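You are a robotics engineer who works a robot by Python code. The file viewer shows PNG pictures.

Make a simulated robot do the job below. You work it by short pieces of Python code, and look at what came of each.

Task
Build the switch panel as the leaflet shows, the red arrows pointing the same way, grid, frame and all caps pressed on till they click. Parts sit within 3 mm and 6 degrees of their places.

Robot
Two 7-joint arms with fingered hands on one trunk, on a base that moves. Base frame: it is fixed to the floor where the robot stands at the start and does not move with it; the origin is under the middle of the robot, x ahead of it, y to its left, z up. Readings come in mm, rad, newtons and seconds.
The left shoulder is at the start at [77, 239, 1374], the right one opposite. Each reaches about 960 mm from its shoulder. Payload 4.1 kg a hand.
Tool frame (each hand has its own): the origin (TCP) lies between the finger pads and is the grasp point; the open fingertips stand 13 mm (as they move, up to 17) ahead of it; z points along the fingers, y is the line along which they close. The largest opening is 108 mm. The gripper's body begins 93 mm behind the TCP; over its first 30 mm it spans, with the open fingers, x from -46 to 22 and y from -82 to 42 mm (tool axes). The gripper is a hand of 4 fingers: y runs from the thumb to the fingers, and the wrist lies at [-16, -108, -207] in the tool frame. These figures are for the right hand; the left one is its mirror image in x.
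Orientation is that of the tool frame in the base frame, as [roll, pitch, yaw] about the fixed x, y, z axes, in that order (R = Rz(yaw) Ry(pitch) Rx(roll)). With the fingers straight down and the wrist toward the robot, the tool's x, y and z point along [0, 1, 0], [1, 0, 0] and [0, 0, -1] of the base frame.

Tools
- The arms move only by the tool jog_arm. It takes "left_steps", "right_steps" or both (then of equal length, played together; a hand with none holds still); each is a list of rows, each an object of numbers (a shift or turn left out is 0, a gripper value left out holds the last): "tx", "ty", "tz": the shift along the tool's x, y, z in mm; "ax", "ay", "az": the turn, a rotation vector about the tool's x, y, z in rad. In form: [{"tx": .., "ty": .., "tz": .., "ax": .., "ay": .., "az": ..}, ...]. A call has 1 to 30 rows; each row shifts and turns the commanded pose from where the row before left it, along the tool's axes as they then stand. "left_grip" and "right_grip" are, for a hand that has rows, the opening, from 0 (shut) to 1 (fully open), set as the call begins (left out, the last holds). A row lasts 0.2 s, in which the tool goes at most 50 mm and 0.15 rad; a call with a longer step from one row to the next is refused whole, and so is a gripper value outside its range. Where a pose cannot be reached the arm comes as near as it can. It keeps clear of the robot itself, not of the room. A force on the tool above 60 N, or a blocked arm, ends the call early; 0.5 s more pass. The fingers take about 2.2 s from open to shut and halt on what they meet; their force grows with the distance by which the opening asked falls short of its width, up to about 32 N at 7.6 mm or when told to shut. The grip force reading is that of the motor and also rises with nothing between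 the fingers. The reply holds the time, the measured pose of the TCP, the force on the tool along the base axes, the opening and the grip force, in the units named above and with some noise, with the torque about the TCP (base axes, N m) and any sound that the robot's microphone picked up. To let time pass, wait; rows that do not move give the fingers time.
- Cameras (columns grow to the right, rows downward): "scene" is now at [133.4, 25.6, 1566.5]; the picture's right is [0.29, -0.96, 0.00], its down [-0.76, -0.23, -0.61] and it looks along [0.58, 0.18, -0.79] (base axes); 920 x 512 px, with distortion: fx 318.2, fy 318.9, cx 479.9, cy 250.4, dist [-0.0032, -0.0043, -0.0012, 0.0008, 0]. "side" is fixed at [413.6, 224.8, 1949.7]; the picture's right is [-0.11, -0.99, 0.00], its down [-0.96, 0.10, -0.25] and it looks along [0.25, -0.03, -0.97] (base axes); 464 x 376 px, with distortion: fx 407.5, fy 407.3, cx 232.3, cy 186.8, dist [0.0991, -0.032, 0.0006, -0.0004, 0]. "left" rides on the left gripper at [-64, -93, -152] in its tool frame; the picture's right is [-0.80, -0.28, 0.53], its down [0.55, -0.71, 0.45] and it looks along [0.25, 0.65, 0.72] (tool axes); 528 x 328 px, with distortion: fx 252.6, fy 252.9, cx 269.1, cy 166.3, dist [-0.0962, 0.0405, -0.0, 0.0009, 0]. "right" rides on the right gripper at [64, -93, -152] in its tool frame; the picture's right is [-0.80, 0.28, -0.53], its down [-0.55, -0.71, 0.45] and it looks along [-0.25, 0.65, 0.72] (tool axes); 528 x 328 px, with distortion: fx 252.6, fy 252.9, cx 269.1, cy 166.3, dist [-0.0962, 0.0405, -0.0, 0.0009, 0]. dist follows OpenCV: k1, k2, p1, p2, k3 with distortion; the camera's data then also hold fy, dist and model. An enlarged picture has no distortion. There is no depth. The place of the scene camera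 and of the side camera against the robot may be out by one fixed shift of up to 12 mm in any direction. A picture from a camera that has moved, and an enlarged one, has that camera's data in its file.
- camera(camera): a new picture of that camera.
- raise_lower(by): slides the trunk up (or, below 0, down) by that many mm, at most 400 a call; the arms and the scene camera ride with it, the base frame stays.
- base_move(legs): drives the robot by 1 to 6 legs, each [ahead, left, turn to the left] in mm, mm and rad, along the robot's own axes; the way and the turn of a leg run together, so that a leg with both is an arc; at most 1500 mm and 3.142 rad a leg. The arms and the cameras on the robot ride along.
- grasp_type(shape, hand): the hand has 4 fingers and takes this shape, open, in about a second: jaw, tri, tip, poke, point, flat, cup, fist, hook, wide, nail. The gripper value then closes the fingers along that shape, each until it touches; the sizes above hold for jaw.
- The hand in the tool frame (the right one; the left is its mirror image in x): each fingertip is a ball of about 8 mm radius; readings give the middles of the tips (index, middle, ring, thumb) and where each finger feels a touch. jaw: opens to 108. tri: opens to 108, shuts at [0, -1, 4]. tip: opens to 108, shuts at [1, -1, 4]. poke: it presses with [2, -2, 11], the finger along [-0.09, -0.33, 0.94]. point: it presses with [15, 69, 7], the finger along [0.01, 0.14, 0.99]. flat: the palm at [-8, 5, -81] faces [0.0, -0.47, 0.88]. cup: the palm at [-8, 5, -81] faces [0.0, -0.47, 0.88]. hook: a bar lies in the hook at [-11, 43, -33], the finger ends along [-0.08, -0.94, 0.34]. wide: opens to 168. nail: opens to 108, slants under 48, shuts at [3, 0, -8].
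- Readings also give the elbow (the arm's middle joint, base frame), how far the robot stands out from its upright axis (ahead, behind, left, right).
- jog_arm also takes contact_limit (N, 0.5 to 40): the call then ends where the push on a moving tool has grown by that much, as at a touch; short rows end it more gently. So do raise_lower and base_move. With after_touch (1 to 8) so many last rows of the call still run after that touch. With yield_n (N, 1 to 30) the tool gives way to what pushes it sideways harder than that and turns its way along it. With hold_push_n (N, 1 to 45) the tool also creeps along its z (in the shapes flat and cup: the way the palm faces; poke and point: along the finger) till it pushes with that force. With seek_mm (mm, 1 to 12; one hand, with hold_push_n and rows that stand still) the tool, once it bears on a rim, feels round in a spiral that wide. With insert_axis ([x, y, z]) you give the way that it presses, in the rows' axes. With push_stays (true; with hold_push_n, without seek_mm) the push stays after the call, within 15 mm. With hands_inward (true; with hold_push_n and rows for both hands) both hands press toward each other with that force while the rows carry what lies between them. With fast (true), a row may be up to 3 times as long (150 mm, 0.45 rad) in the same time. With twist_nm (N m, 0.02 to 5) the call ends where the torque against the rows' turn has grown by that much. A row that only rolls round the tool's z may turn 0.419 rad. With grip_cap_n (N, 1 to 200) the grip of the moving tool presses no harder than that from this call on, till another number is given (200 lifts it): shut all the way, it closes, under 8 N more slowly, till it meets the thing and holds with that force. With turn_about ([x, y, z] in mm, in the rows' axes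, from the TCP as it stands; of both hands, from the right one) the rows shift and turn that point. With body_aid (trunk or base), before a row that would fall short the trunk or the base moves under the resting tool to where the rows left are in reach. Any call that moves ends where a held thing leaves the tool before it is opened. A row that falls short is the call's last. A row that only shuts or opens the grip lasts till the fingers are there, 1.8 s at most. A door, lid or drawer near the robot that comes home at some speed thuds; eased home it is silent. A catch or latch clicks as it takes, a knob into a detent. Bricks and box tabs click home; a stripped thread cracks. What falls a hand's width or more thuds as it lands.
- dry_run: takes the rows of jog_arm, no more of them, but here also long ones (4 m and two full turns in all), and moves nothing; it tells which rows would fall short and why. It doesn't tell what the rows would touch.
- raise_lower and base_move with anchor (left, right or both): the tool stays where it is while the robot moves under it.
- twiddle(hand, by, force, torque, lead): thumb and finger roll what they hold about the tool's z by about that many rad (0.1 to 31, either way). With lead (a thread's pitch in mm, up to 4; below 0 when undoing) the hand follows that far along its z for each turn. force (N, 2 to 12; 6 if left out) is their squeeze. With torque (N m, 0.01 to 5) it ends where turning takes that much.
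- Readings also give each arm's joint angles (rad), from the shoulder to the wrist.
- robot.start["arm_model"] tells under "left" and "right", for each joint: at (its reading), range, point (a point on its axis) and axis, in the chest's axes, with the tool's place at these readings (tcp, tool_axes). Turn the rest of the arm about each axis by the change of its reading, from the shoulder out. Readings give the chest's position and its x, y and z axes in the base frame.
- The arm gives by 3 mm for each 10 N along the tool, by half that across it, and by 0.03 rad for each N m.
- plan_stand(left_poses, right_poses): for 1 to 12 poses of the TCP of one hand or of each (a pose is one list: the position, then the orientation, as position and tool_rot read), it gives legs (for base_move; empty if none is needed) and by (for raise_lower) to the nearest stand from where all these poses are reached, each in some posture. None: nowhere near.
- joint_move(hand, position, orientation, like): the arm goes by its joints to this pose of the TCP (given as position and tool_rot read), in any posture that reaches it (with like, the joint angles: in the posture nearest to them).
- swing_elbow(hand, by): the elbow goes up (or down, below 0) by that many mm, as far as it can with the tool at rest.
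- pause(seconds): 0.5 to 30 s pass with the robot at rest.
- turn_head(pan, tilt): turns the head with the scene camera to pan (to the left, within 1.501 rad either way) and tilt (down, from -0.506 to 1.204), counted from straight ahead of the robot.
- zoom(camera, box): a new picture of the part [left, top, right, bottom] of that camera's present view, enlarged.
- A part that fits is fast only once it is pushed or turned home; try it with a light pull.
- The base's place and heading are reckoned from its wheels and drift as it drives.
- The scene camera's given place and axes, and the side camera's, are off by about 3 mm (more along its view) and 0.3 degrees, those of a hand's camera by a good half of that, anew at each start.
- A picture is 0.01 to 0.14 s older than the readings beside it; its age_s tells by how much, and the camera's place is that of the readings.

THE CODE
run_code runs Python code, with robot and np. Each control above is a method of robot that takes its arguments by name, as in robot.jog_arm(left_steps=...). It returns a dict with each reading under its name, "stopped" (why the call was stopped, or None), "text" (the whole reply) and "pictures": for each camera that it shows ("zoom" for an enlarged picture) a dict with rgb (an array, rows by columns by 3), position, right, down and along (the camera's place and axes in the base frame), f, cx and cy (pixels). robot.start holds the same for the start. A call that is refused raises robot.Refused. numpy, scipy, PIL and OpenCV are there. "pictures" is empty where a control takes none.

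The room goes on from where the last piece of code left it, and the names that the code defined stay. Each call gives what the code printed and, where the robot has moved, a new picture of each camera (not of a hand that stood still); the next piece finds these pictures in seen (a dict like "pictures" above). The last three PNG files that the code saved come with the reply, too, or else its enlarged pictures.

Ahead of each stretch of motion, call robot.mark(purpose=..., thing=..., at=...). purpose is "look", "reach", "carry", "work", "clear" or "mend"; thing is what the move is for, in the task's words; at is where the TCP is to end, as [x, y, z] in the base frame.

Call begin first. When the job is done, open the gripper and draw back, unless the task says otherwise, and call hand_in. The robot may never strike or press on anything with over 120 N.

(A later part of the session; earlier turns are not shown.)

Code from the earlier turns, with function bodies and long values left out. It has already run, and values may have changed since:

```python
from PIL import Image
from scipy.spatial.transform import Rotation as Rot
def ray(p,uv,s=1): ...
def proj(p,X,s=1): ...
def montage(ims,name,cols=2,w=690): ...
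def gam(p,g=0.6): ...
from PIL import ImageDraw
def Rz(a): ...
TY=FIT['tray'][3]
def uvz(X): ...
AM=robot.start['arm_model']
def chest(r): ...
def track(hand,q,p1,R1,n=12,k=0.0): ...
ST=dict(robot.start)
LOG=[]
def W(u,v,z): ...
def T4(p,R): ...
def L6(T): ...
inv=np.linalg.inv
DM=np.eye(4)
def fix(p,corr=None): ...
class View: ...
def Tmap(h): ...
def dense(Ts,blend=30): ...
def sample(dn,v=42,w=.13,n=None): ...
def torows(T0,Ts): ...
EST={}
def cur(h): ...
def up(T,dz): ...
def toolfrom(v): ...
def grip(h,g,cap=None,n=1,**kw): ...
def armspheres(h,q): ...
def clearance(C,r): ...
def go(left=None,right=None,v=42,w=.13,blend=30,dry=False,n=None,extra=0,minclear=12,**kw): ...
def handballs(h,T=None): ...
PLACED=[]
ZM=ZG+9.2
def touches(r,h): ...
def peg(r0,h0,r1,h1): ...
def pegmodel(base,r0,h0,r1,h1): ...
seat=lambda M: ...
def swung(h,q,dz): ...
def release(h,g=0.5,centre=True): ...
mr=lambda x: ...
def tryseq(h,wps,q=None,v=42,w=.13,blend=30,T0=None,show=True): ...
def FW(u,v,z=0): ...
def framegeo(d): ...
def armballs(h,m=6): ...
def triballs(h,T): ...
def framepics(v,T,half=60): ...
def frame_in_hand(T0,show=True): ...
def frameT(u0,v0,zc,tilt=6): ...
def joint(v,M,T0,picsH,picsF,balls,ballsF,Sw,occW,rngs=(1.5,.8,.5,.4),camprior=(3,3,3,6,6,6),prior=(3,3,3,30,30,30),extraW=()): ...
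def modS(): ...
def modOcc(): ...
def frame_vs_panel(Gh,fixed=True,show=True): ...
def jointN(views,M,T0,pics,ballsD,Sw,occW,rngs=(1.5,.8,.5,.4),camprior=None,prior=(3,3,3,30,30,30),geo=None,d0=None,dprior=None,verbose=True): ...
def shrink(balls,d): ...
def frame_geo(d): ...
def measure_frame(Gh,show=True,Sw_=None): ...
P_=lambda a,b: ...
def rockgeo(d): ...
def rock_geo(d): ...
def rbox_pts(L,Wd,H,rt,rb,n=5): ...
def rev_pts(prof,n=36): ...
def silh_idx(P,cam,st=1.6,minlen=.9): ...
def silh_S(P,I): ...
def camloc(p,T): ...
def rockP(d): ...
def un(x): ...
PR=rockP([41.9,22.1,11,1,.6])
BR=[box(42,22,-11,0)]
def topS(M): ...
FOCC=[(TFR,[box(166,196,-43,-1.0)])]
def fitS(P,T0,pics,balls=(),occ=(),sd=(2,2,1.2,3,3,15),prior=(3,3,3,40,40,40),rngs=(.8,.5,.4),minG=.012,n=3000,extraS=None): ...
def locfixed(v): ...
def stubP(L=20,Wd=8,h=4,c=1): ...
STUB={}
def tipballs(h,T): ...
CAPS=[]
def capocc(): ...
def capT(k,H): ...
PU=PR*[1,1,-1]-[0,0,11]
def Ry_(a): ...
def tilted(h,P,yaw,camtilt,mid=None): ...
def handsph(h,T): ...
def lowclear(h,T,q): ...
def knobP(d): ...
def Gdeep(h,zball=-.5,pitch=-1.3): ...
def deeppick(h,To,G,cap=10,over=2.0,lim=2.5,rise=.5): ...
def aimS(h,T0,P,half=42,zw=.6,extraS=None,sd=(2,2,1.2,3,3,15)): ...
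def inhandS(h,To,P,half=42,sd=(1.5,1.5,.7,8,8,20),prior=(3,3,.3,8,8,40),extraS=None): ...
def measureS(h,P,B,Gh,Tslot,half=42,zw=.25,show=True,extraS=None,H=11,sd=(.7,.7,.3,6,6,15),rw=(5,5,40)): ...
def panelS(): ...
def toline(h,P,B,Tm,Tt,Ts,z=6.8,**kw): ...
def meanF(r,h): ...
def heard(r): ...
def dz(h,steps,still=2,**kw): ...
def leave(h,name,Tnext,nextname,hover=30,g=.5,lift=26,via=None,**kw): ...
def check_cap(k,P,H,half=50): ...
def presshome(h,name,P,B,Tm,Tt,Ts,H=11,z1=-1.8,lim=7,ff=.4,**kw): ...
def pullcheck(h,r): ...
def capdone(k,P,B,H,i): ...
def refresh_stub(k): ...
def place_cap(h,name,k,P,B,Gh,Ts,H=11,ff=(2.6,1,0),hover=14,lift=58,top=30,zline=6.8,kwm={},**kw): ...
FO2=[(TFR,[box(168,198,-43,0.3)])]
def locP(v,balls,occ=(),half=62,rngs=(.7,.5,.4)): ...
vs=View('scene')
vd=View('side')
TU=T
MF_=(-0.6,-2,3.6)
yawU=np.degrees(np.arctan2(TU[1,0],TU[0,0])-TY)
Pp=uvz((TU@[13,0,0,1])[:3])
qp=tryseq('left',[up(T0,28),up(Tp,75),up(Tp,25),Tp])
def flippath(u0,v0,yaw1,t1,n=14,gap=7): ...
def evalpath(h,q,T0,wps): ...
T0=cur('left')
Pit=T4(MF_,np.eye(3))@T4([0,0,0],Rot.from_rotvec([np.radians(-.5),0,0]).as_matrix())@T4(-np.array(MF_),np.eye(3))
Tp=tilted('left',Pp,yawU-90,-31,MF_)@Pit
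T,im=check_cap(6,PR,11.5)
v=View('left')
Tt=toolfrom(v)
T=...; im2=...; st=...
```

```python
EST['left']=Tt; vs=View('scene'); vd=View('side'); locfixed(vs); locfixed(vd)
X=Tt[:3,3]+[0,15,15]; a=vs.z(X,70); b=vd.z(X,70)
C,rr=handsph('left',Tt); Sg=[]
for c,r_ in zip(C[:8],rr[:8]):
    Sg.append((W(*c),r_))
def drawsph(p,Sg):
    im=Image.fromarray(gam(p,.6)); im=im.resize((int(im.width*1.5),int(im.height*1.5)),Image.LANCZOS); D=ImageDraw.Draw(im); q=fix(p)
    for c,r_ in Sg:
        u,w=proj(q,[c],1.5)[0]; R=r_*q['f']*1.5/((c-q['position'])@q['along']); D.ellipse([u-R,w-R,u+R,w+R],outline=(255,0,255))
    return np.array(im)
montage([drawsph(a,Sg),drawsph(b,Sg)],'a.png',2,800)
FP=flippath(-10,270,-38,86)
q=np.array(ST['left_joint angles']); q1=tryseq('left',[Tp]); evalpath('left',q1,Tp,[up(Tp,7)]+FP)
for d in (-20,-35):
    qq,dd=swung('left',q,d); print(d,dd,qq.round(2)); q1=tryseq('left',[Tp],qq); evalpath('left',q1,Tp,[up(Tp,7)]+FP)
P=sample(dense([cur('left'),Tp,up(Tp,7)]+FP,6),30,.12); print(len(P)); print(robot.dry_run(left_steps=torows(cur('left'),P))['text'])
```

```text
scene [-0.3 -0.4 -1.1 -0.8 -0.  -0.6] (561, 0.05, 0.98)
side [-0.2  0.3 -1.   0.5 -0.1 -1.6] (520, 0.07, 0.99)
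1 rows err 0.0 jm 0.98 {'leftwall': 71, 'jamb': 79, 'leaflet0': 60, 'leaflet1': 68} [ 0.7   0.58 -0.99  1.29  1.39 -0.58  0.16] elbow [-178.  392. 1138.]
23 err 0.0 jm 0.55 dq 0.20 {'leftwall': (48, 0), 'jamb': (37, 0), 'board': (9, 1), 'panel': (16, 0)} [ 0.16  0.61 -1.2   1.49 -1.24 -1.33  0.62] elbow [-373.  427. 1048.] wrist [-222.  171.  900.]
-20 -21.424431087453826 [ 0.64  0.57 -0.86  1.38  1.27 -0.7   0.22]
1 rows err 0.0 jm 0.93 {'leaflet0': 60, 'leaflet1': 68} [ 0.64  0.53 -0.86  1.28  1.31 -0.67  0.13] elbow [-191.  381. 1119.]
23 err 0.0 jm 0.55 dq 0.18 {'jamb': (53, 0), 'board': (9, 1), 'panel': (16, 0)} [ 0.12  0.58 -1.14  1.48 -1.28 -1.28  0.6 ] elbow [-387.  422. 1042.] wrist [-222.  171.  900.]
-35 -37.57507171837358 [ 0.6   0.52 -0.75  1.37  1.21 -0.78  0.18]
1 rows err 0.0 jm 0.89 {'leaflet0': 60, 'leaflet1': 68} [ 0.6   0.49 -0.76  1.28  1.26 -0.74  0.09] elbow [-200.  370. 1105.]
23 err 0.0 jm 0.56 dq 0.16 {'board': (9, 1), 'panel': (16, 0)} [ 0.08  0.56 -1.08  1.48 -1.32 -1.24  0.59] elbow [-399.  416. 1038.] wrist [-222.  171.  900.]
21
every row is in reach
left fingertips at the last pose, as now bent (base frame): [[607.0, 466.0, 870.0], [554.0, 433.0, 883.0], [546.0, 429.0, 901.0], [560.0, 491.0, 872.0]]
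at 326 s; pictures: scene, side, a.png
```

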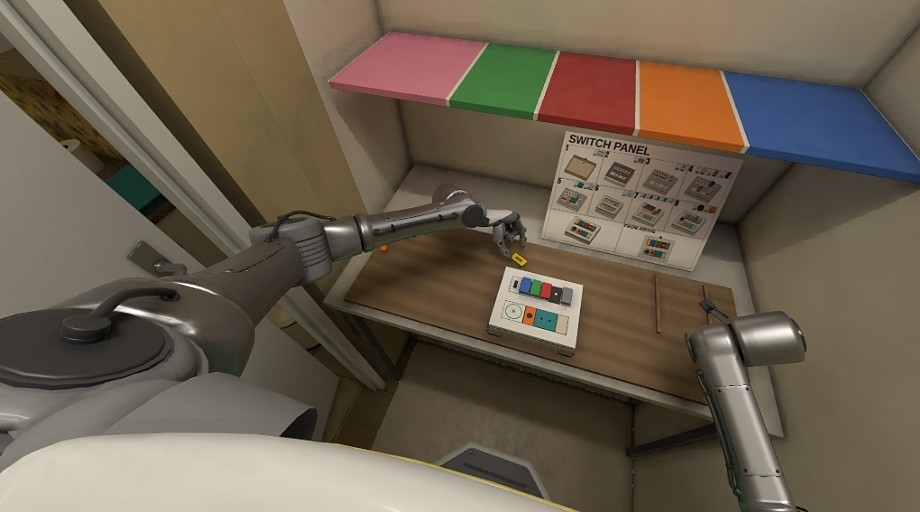

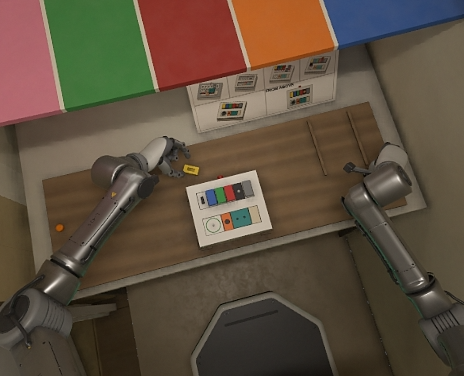

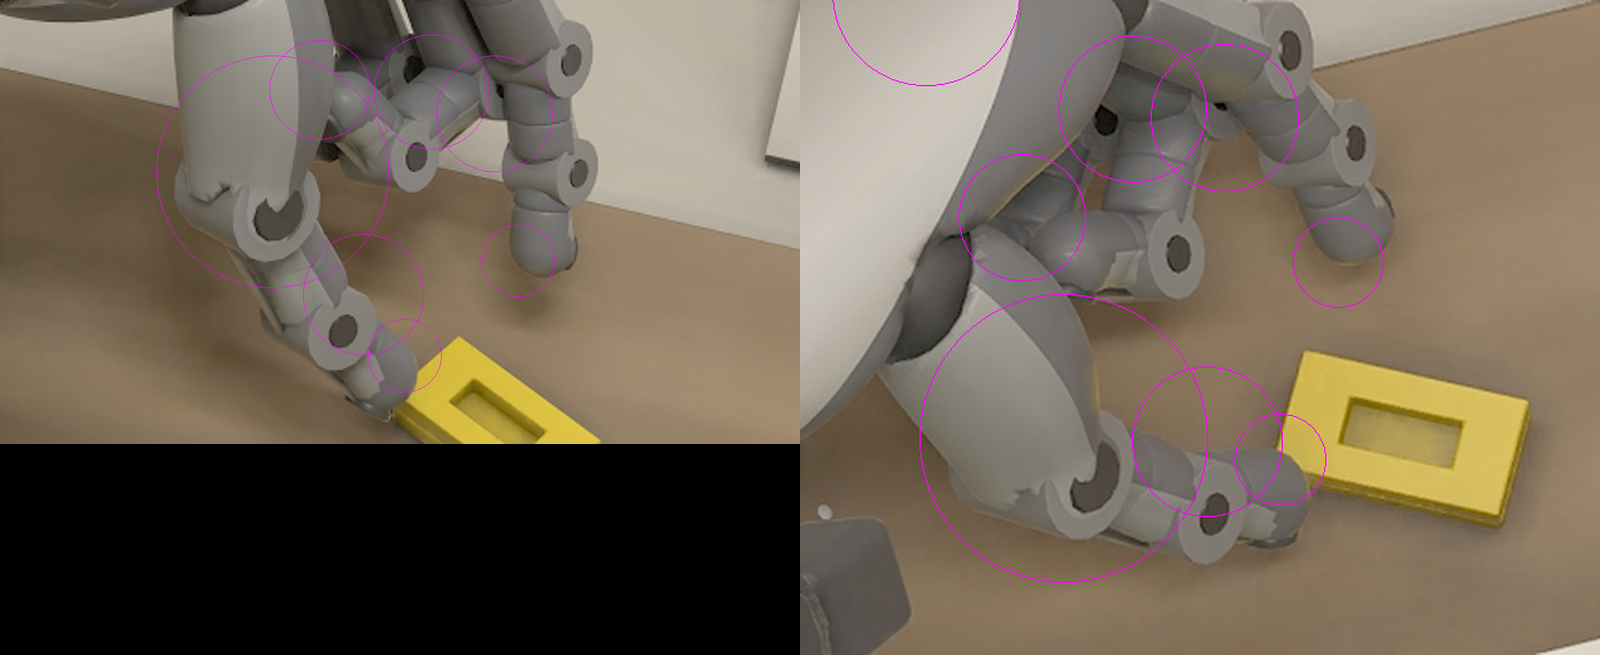

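```python
sa=800/a['rgb'].shape[1]; sb=800/b['rgb'].shape[1]
def tri2(ua,ub):
    o1,d1=ray(fix(a),np.array(ua)/sa); o2,d2=ray(fix(b),np.array(ub)/sb); t=np.linalg.lstsq(np.stack([d1,-d2],1),o2-o1,rcond=None)[0]; X=(o1+d1*t[0]+o2+d2*t[1])/2
    return X,np.linalg.norm(o1+d1*t[0]-o2-d2*t[1])
for nm,ua,ub in (('index tip',(541,244),(551,224)),('thumb tip',(386,376),(468,490)),('ring PIP inner disc',(408,69),(306,122)),('middle DIP disc',(416,160),(379,253)),('thumb IP disc',(343,330),(414,513)),('thumb MCP disc',(278,218),(296,485)),('index DIP',(579,174),(556,144))):
    X,e=tri2(ua,ub); print(nm,'tool',(inv(Tt)@np.append(X,1))[:3].round(1),'uvz',uvz(X).round(1),round(e,1))
print(ST['left_fingertips'],uvz(Tt[:3,3]))
```

```text
index tip tool [ 0.  25.6  6.2] uvz [171.4  73.5 863.9] 0.1
thumb tip tool [  3.1 -24.8   7.3] uvz [127.7  98.6 861. ] 0.4
ring PIP inner disc tool [ 23.   26.2 -37.2] uvz [191.3 110.4 889.4] 0.8
middle DIP disc tool [  4.3   5.2 -29.9] uvz [163.4 102.7 892.6] 0.1
thumb IP disc tool [ -7.6 -37.5 -16.8] uvz [117.7 107.4 887.1] 0.0
thumb MCP disc tool [-13.1 -45.4 -52.6] uvz [116.9 123.3 920.6] 0.3
index DIP tool [-9.  35.2 -8. ] uvz [179.6  68.6 880.7] 0.3
[[-0.2, 26.1, 3.4], [9.1, -4.4, -51.2], [26.6, -7.9, -60.4], [2.4, -26.7, 2.9]] [150.13  88.12 869.05]
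at 326 s; pictures: none, as the robot has not moved
```

```python
MF_=(0.2,-1.5,6.7); TIN=38
def handsph(h,T):
    sg=1 if h=='right' else -1
    L=[((0,15,6.2),7),((0,-18,7.3),7),((0,-28,-17),13),((0,-42,-53),17),((8,-40,-80),19),((-29,26,-37),13),((-10,26,-33),13),((-10,5,-30),11),((-28,3,-38),12),((-30,32,-80),16),((-22,-15,-100),30),((-16,-55,-145),45),((68,-103,-163),21)]
    return np.array([uvz((T@[c[0]*sg,c[1],c[2],1])[:3]) for c,_ in L]),np.array([r_ for _,r_ in L])
Pp[2]=838.8
def pitched(T,P,yaw,deg):
    ax=Rz(TY+np.radians(yaw+90))@[1,0,0]; C=T4(W(*P),np.eye(3)); return C@T4([0,0,0],Rot.from_rotvec(ax*np.radians(deg)).as_matrix())@inv(C)@T
def ftool(P,yaw,tl): return tilted('left',P,yaw,tl,MF_)@PIT
T_=tilted('left',Pp,yawU-90,-TIN,MF_); PIT=inv(T_)@pitched(T_,Pp,yawU-90,2.1); Tp=ftool(Pp,yawU-90,-TIN)
print('balls',handsph('left',Tp)[0][:2].round(1)); q1=tryseq('left',[Tp]); print(lowclear('left',Tp,q1))
r=go(left=[up(Tp,13),up(Tp,4),up(Tp,-2.5)],v=7,w=.05,blend=[5,1],contact_limit=2.5); print(touches(r,'left'))
v=View('left'); Tt=toolfrom(v); locP(v,handballs('left',Tt)); Tt=toolfrom(v); print('pinch middle',uvz((Tt@[*MF_,1])[:3]),'wanted',Pp)
vs=View('scene'); vd=View('side'); X=W(*Pp); montage([gam(vs.z(X,50),.6),gam(vd.z(X,50),.6),gam(v.z(X,40),.6)],'a.png',2,750)
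```

```text
balls [[159.4  78.4 838.7]
 [129.9  93.2 839.1]]
2 rows err 0.0 jm 0.94 {'leftwall': 70, 'leaflet0': 59, 'leaflet1': 68} [ 0.71  0.54 -0.91  1.16  1.63 -0.68 -0.03] elbow [-170.  378. 1138.]
{'board': (10, 3), 'panel': (26, 0)}
left uvz [146.3  87.5 846.3] yaw -27.8 tilt [-0.31 -0.53] F [-0.4 -0.6  1. ] Tq [-0.02, -0.03, -0.03] w 36.8 gf 0.0 elbow [-174.  388. 1140.] 
   tips [[0.0, 24.6, 3.6], [9.1, -4.4, -51.2], [26.6, -7.9, -60.4], [2.4, -26.7, 2.9]] q [0.716, 0.562, -0.942, 1.203, 1.62, -0.661, 0.01]
t 327.8 stopped stopped in row 7 (left hand): the force on the tool changed by as much as was asked; the commanded pose now lies on the row's line, as far along as the tool got ['left_touch: [[6.0, 25.4, 12.2], -, -, -]', "left joints allow a turn about the tool's z of: [0.524, -2.094]", "stopped in row 7 (left hand): the force on the tool changed by as much as was asked; the commanded pose now lies on the row's line, as far along as the tool got"] chest z 1373.8
[[6.0, 25.4, 12.2], None, None, None]
left located [-1.2  0.9 -0.   3.8 -4.7  1.5] (287, 0.06, 0.83)
pinch middle [145.05  85.38 841.04] wanted [144.7   85.99 838.8 ]
at 328 s; pictures: scene, left, side, a.png
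```

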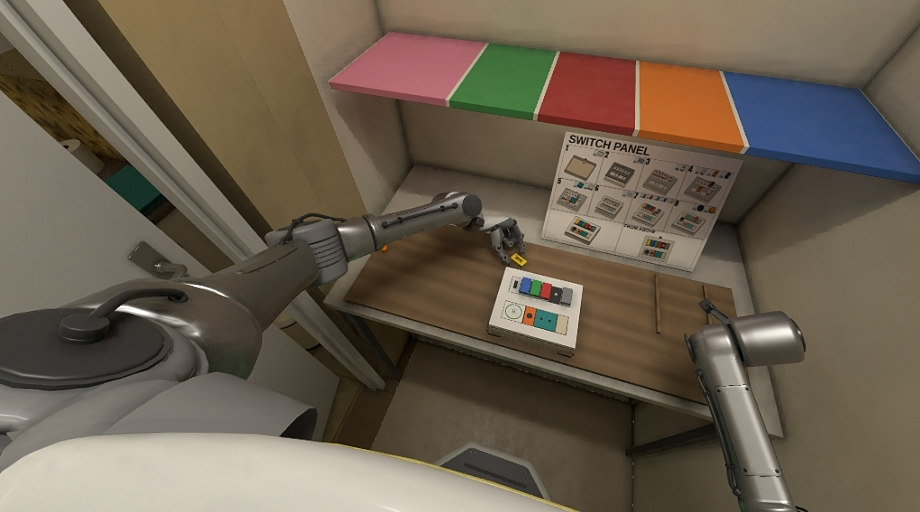

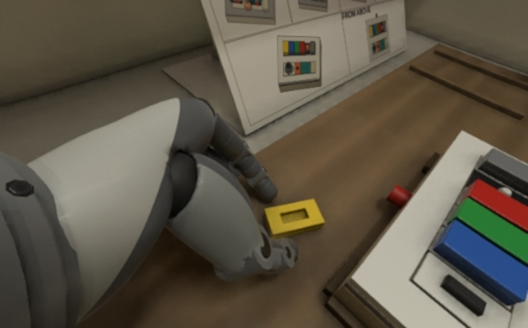

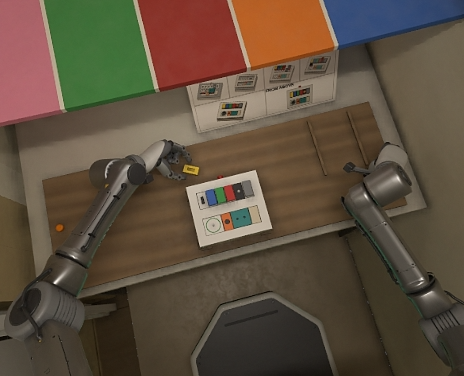

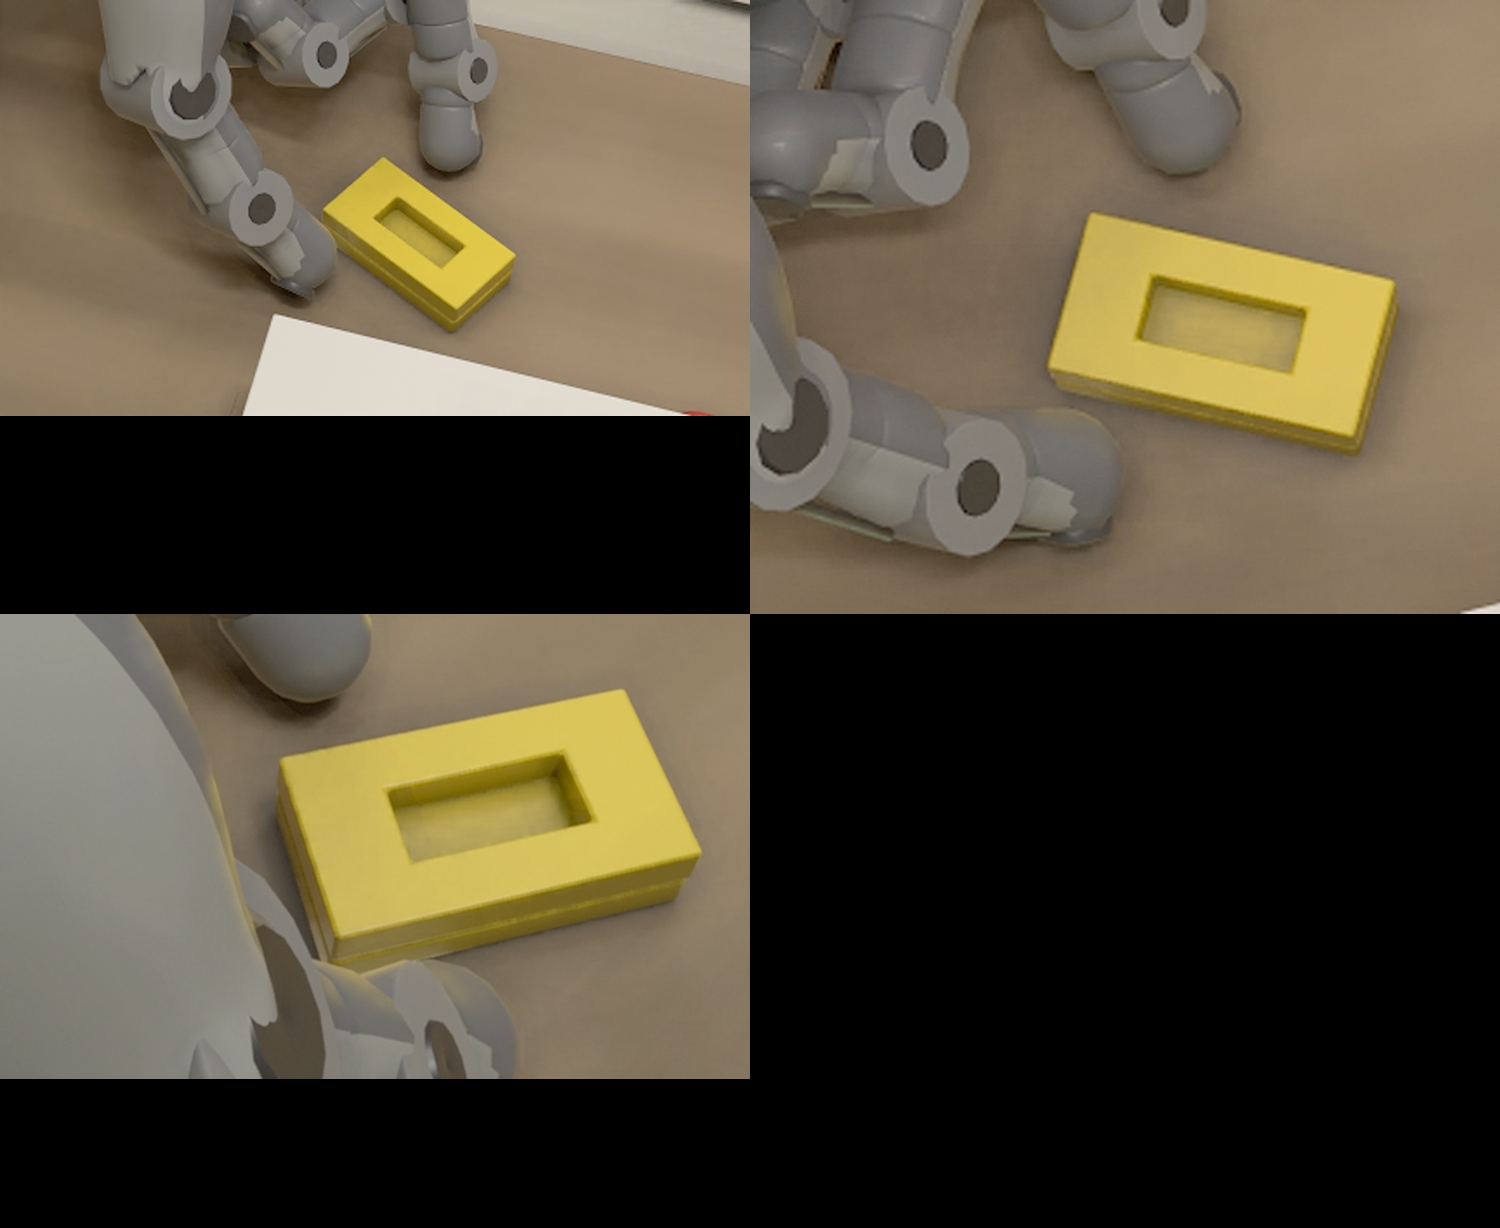

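```python
EST['left']=Tt; Pn=uvz((Tt@[*MF_,1])[:3])
Tn=up(pitched(Tt,Pn,yawU-90,-1.6),-.5)
r=go(left=[Tn],n=3,extra=2,left_grip=0,grip_cap_n=8)
if r['left_gripper_force']<6.5: r=grip('left',0)
print(touches(r,'left'))
v=View('left'); Tt=toolfrom(v); locP(v,handballs('left',Tt)); Tt=toolfrom(v); print('pinch middle',uvz((Tt@[*MF_,1])[:3]))
vs=View('scene'); vd=View('side'); locfixed(vs); locfixed(vd); X=W(*Pp)
pics=[v.z(TU[:3,3]-[0,0,5],42),vs.z(X,50),vd.z(X,50)]
T,st,ims=fitS(PU,TU,pics,balls=tipballs('left',Tt),occ=FO2,sd=(1.5,1.5,.7,15,15,30),prior=(3,3,1,30,30,60)); print(L6(inv(TU)@T),st); montage(ims,'a.png',2,750); Gh=inv(T)@Tt; print('pinch in part',(Gh@[*MF_,1])[:3])
```

```text
left reading - plan (tool axes) [-1.6 -1.6  1.   7.3 -4.9 -1.1]
left uvz [145.9  87.3 846.1] yaw -27.9 tilt [-0.3  -0.54] F [-0.6  0.2 -0.1] Tq [0.01, 0.02, -0.02] w 20.8 gf 3.5 elbow [-174.  388. 1137.] 
   tips [[-1.1, 14.4, 3.8], [8.6, -3.2, -53.8], [27.2, -7.3, -61.8], [1.7, -19.8, 3.3]] q [0.703, 0.562, -0.93, 1.208, 1.627, -0.648, -0.019]
t 329.3 stopped None ['left_mean force: [-0.11, 0.18, 0.73]', 'left_touch: [[-0.9, 8.7, 3.3], -, -, [1.0, -13.9, 3.8]]', 'right_mean force: [0.25, 0.33, -0.04]', "left joints allow a turn about the tool's z of: [0.524, 0.0]"] chest z 1373.8
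left uvz [146.   87.3 846. ] yaw -28.0 tilt [-0.3  -0.54] F [-0.5  0.2 -0.5] Tq [0.02, -0.01, 0.0] w 19.4 gf 3.6 elbow [-174.  388. 1137.] 
   tips [[-0.1, 15.5, 4.6], [9.8, -2.8, -58.3], [26.7, -7.2, -66.2], [1.1, -18.9, 2.6]] q [0.703, 0.562, -0.93, 1.208, 1.627, -0.648, -0.019]
t 329.7 stopped None ['left_mean force: [-0.05, -0.01, 0.55]', 'left_touch: [[-0.4, 10.0, 4.0], -, -, [0.9, -13.7, 3.8]]', 'right_mean force: [-0.11, 0.09, -0.2]', "left joints allow a turn about the tool's z of: [0.524, 0.0]"] chest z 1373.8
[[-0.4, 10.0, 4.0], None, None, [0.9, -13.7, 3.8]]
left located [-1.3  0.6  0.1  2.5 -1.8  0.9] (288, 0.07, 0.83)
pinch middle [144.68  85.02 840.79]
scene [-0.4 -0.4 -1.2 -0.9  0.  -1. ] (561, 0.05, 0.98)
side [ 0.1  0.  -1.1  0.3 -0.4 -1.4] (520, 0.04, 0.99)
[ -0.09  -0.59  -0.63   3.98   1.55 -28.04] [('left', 53, 0.04), ('scene', 59, 0.11), ('side', 67, 0.06)]
pinch in part [12.21  0.5  -0.56]
at 330 s; pictures: scene, left, side, a.png
```

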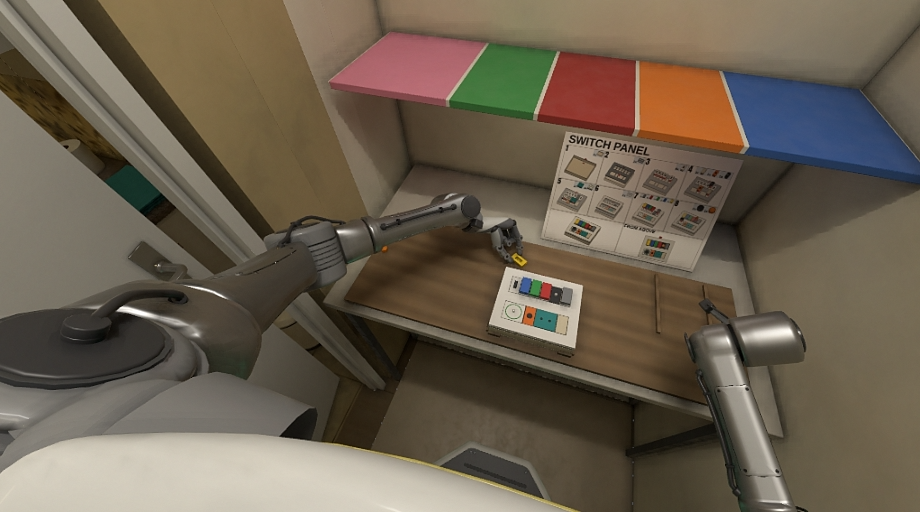

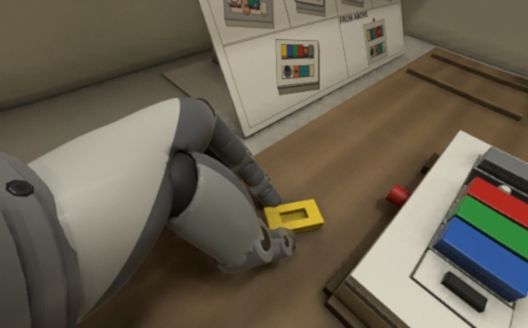

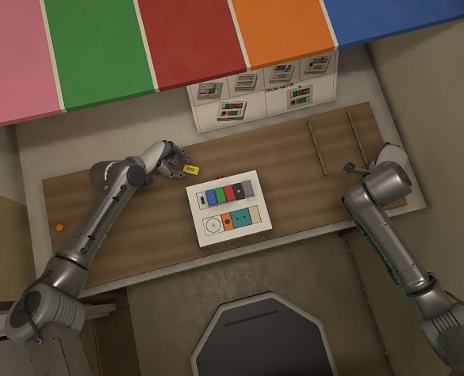

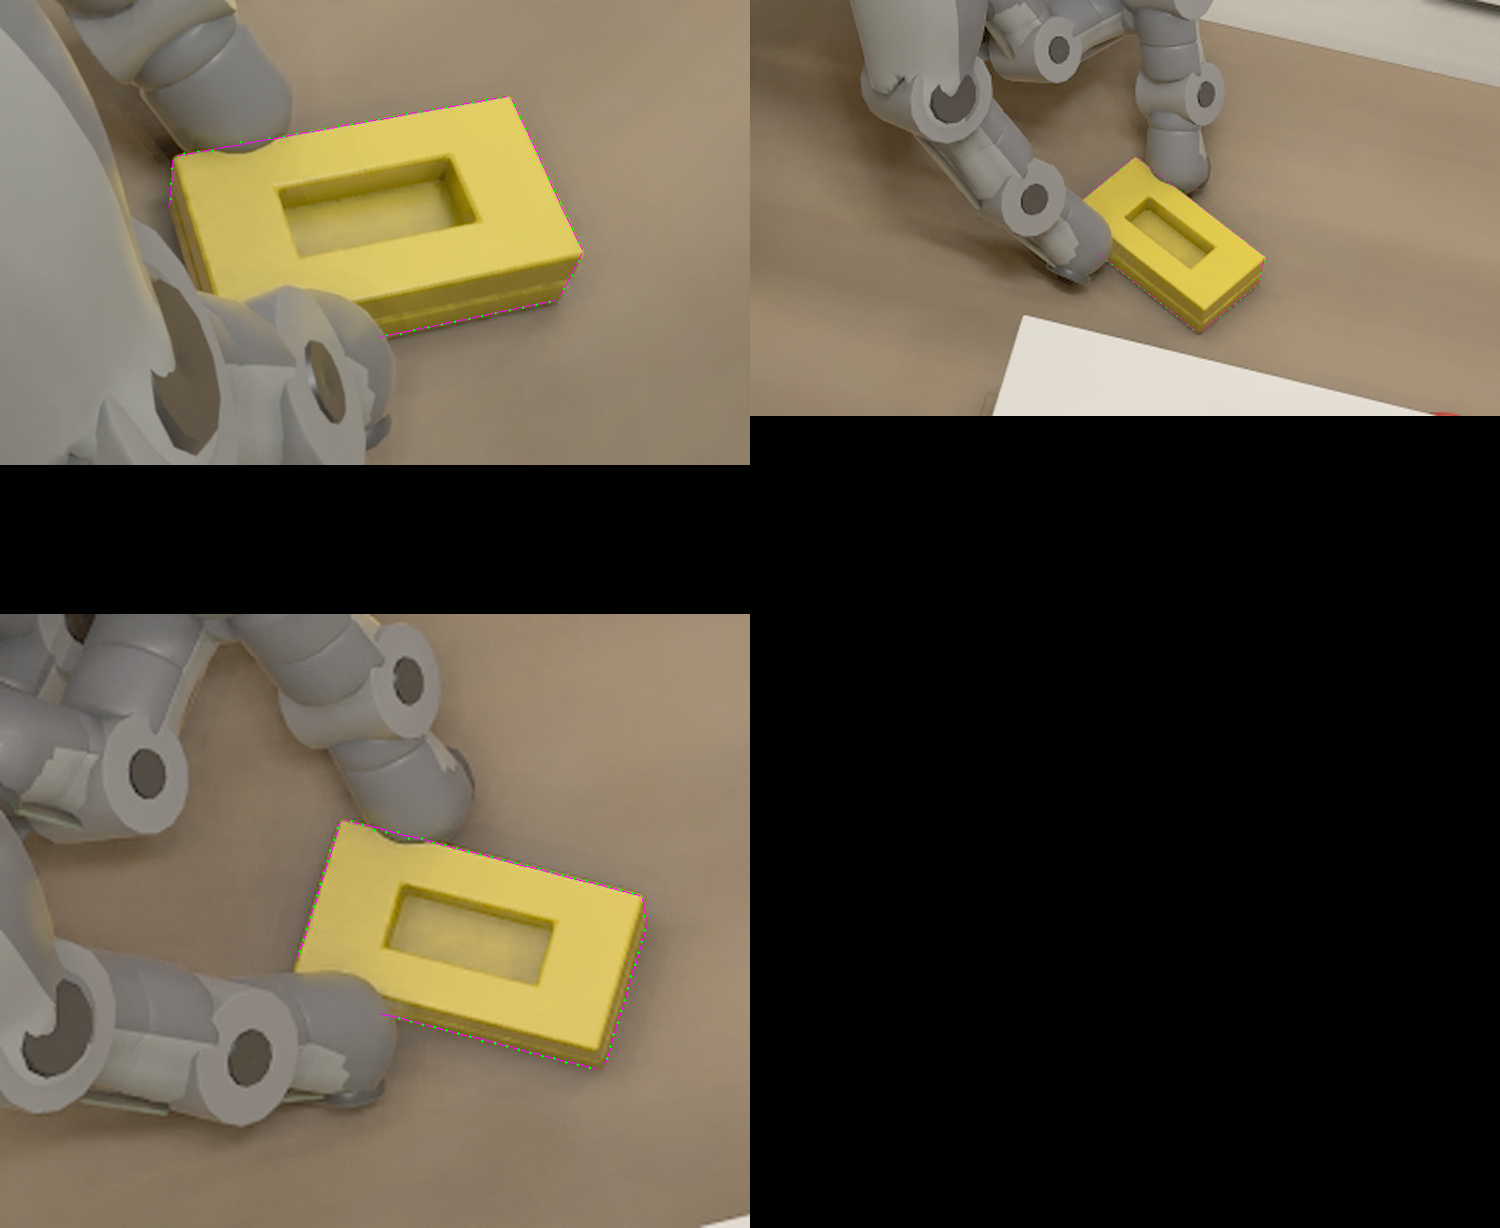

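```python
r=grip('left',0,10,n=3); print(touches(r,'left'))
EST['left']=Tt
r=go(left=[up(Tt,6)],n=2,extra=3); print(touches(r,'left'))
def see_held(Gh,P=PU,fixed=True,rw=(40,60,60),sd=(1,1,1,25,40,25),half=48):
    v=View('left'); Tt=toolfrom(v); T0=Tt@inv(Gh); X=(T0@[0,0,-5,1])[:3]; pics=[v.z(X,half)]
    T,st,ims=fitS(P,T0,pics,balls=tipballs('left',Tt),sd=sd,prior=(2,2,1)+tuple(rw)); G2=inv(T)@Tt
    print('change in hand',L6(inv(T0)@T).round(1),st,'pinch in part',(G2@[*MF_,1])[:3].round(1))
    if fixed: vs=View('scene'); vd=View('side'); ims+=[gam(vs.z(X,55),.6),gam(vd.z(X,55),.6)]
    montage(ims,'a.png',2,750); return T,Tt
T,Tt=see_held(Gh)
```

```text
left uvz [146.   87.3 845.9] yaw -27.9 tilt [-0.3  -0.54] F [-0.4 -1.5 -0.1] Tq [0.0, 0.0, 0.01] w 20.4 gf 5.1 elbow [-174.  388. 1137.] 
   tips [[-0.9, 15.3, 4.0], [8.6, -3.0, -59.9], [26.7, -4.4, -67.8], [1.1, -18.9, 2.6]] q [0.703, 0.562, -0.93, 1.208, 1.627, -0.648, -0.019]
t 330.6 stopped None ['left_mean force: [-0.08, 0.27, 0.41]', 'left_touch: [[0.0, 9.8, 3.8], -, -, [0.2, -12.4, 2.2]]', 'right_mean force: [-0.08, 0.27, 0.45]', "left joints allow a turn about the tool's z of: [0.524, 0.0]"] chest z 1373.8
[[0.0, 9.8, 3.8], None, None, [0.2, -12.4, 2.2]]
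left reading - plan (tool axes) [-1.3 -1.2  1.1  4.  -1.8  0.2]
left uvz [146.1  86.8 852.1] yaw -28.0 tilt [-0.3  -0.54] F [-0.2  0.  -0.6] Tq [0.0, 0.0, 0.02] w 20.8 gf 4.9 elbow [-176.  392. 1141.] 
   tips [[-0.9, 15.3, 4.0], [8.6, -3.0, -59.9], [26.7, -4.4, -67.8], [1.1, -18.9, 2.6]] q [0.705, 0.574, -0.932, 1.23, 1.616, -0.648, 0.003]
t 331.7 stopped None ['left_mean force: [0.12, 0.16, -0.04]', 'left_touch: [[0.5, 9.8, 3.3], -, -, [0.6, -13.1, 3.2]]', 'right_mean force: [-0.16, -0.05, 0.14]', "left joints allow a turn about the tool's z of: [0.524, 0.0]"] chest z 1373.8
[[0.5, 9.8, 3.3], None, None, [0.6, -13.1, 3.2]]
change in hand [  0.2   1.    1.1 -42.5 -57.   18.1] [('left', 53, 0.04)] pinch in part [11.9 -0.6 -2.4]
at 332 s; pictures: scene, left, side, a.png
```

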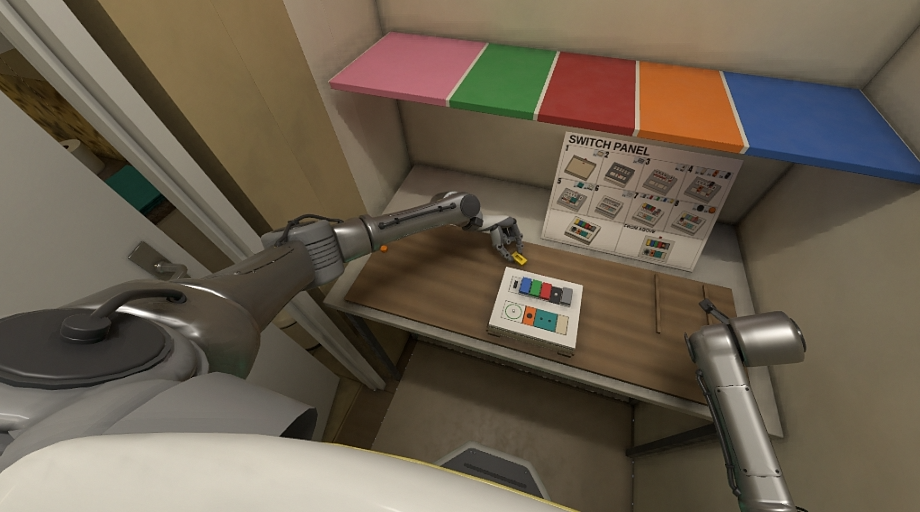

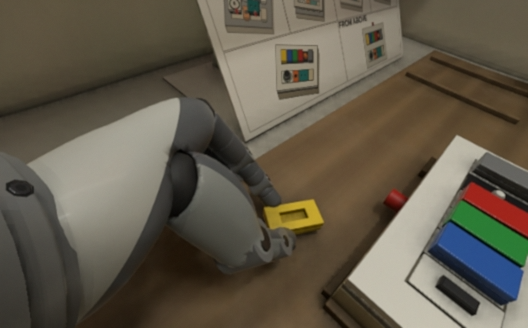

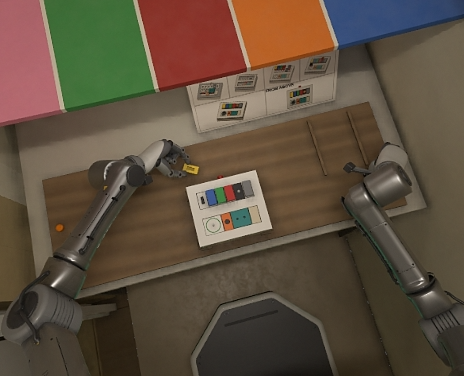

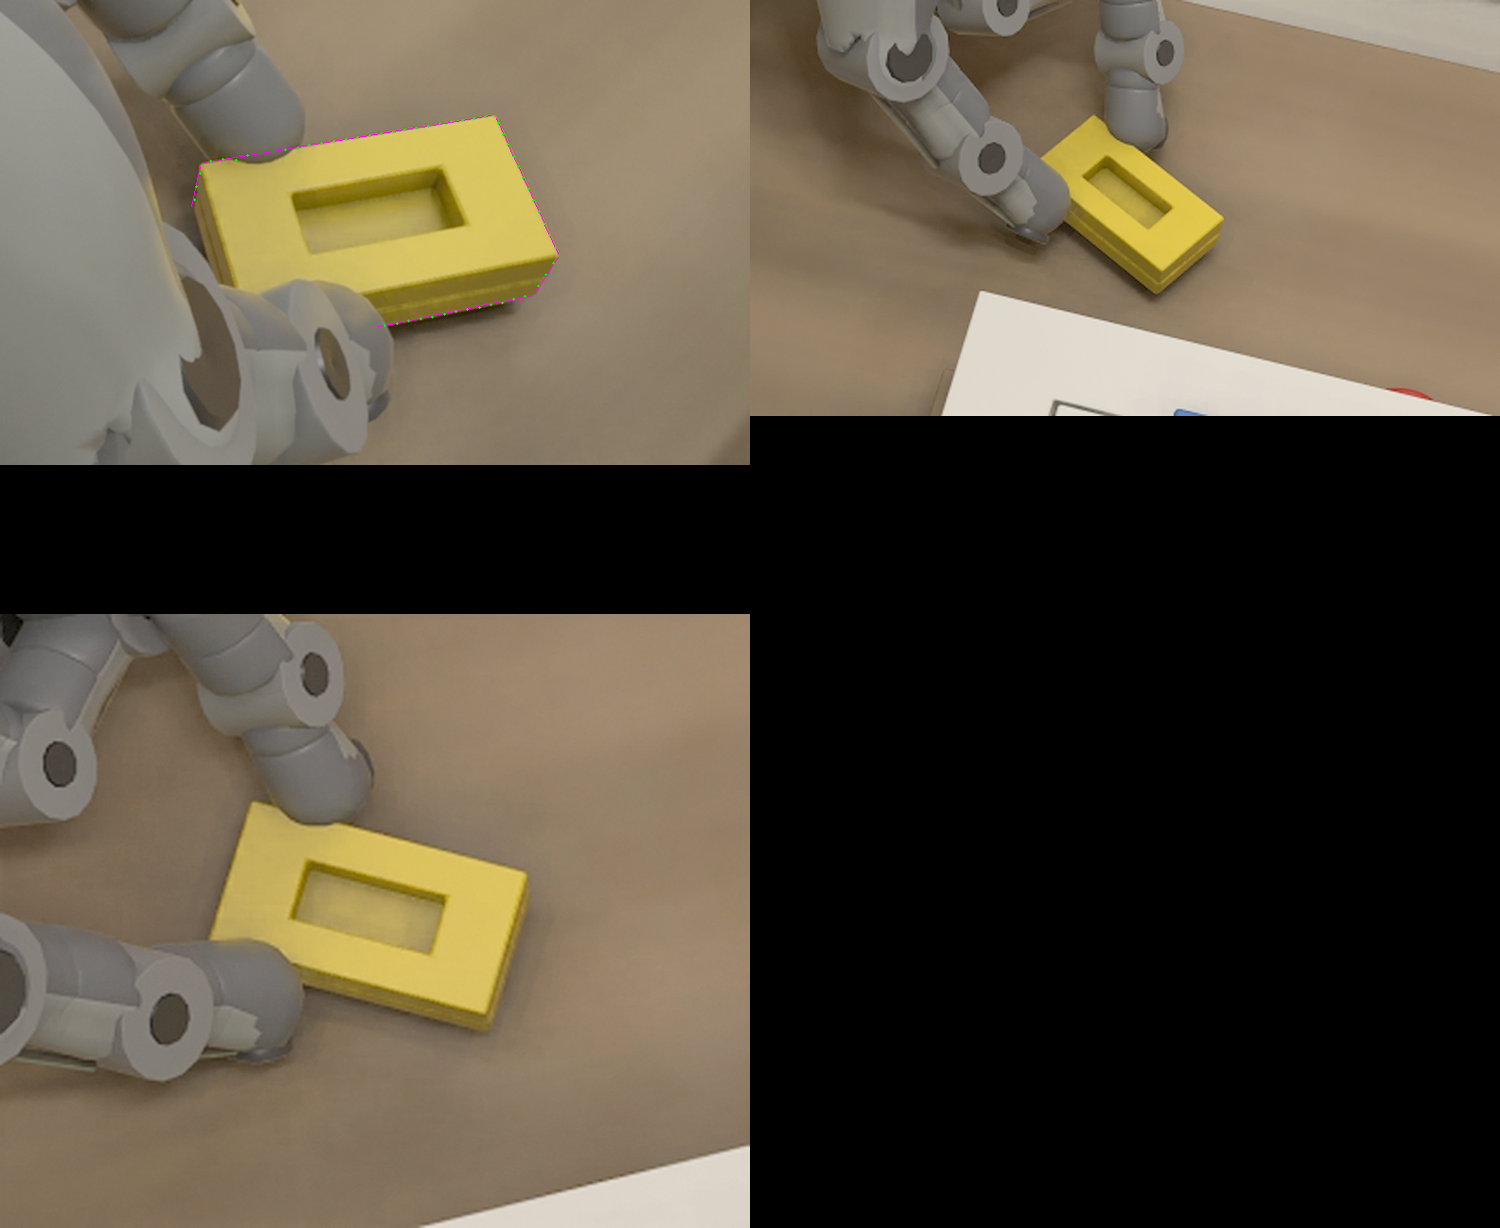

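```python
Gh2=inv(T)@Tt; corners=np.array([[sx*21,sy*11,z,1] for sx in(-1,1) for sy in(-1,1) for z in(0,-11)]).T
def lowest(Ttool,G): return (Ttool@inv(G)@corners)[2].min()
P0=uvz((cur('left')@[*MF_,1])[:3]); PIT=inv(tilted('left',P0,yawU-90,-TIN,MF_))@cur('left')
def flippath(u0,v0,yaw1,t1,n=14,gap=8):
    out=[]
    for s in np.linspace(0,1,n+1)[1:]:
        a=min(1,s*1.2); sm=a*a*(3-2*a); P=P0[:2]+(np.array([u0,v0])-P0[:2])*sm
        b=np.clip((s-.12)/.88,0,1); tl=-TIN+(t1+TIN)*b
        T_=ftool((*P,850),yawU-90+(yaw1-yawU+90)*sm,tl); lo=min(lowest(T_,Gh2),lowest(T_,Gh)); out.append(up(T_,831+gap-lo))
    return out
FP=flippath(-10,270,-38,85); q=np.array(ST['left_joint angles']); evalpath('left',q,cur('left'),FP)
Te=FP[-1]@inv(Gh2); print('angle of socket face from up',np.degrees(np.arccos(Te[2,2])),'pinch',uvz((FP[-1]@[*MF_,1])[:3]),'at touch',lowclear('left',up(FP[-1],-9),q)['board'] if False else '')
C,rr=handsph('left',up(FP[-1],-9)); print(np.c_[C,C[:,2]-rr-831].round())
robot.mark(purpose='mend',thing='yellow rocker',at=list((DM@up(FP[-1],-8))[:3,3]))
r=go(left=FP,v=26,w=.105,blend=10,extra=1); print(touches(r,'left'))
T,Tt=see_held(Gh2,sd=(1,1,1,30,120,30),rw=(60,200,60)); print('socket face from up',np.degrees(np.arccos(T[2,2])),'lowest',(T@corners)[2].min())
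```

```text
24 err 0.0 jm 0.54 dq 0.21 {'leftwall': (40, 0), 'jamb': (30, 0), 'board': (17, 2), 'panel': (17, 0)} [ 0.17  0.6  -1.23  1.49 -1.21 -1.35  0.63] elbow [-370.  425. 1050.] wrist [-223.  167.  901.]
angle of socket face from up 126.03791527534395 pinch [-10.   270.   867.45] at touch 
[[   3.  260.  858.   20.]
 [ -23.  280.  858.   20.]
 [ -45.  267.  860.   16.]
 [ -78.  247.  863.   15.]
 [ -93.  224.  858.    8.]
 [ -13.  221.  891.   47.]
 [ -12.  223.  872.   28.]
 [ -27.  238.  871.   29.]
 [ -32.  234.  890.   47.]
 [ -34.  183.  896.   49.]
 [ -84.  195.  889.   28.]
 [-144.  184.  887.   11.]
 [-197.  192.  805.  -47.]]
23 rows; clear {'-err': 0, 'leftwall': 38, 'jamb': 28, 'leaflet0': 71, 'leaflet1': 77} {'left': ([0.19, 0.61, -1.25, 1.49, -1.19, -1.38, 0.64], [-364.0, 427.0, 1053.0])} 
left reading - plan (tool axes) [ 2.6 -1.1 -0.6 -3.5 -2.2 -0.7]
left uvz [-14.  264.2 870.5] yaw -37.6 tilt [0.61 0.79] F [0.7 0.2 0.6] Tq [0.0, 0.0, -0.01] w 16.6 gf 4.8 elbow [-341.  435. 1063.] 
   tips [[-1.1, 16.3, 5.3], [9.2, -2.7, -61.7], [26.6, -4.9, -69.6], [1.1, -18.9, 2.6]] q [0.258, 0.642, -1.379, 1.511, -1.121, -1.464, 0.668]
t 336.8 stopped None ['left_touch: [[-0.8, 9.5, 5.3], -, -, [1.2, -12.0, 3.8]]', "left joints allow a turn about the tool's z of: [1.92, -2.094]"] chest z 1373.2
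[[-0.8, 9.5, 5.3], None, None, [1.2, -12.0, 3.8]]
change in hand [ -0.6   0.   -0.6  34.   66.4 -35.9] [('left', 31, 0.03)] pinch in part [12.6 -0.2 -1. ]
socket face from up 122.26575523736084 lowest 838.6147411538808
at 337 s; pictures: scene, left, side, a.png
```

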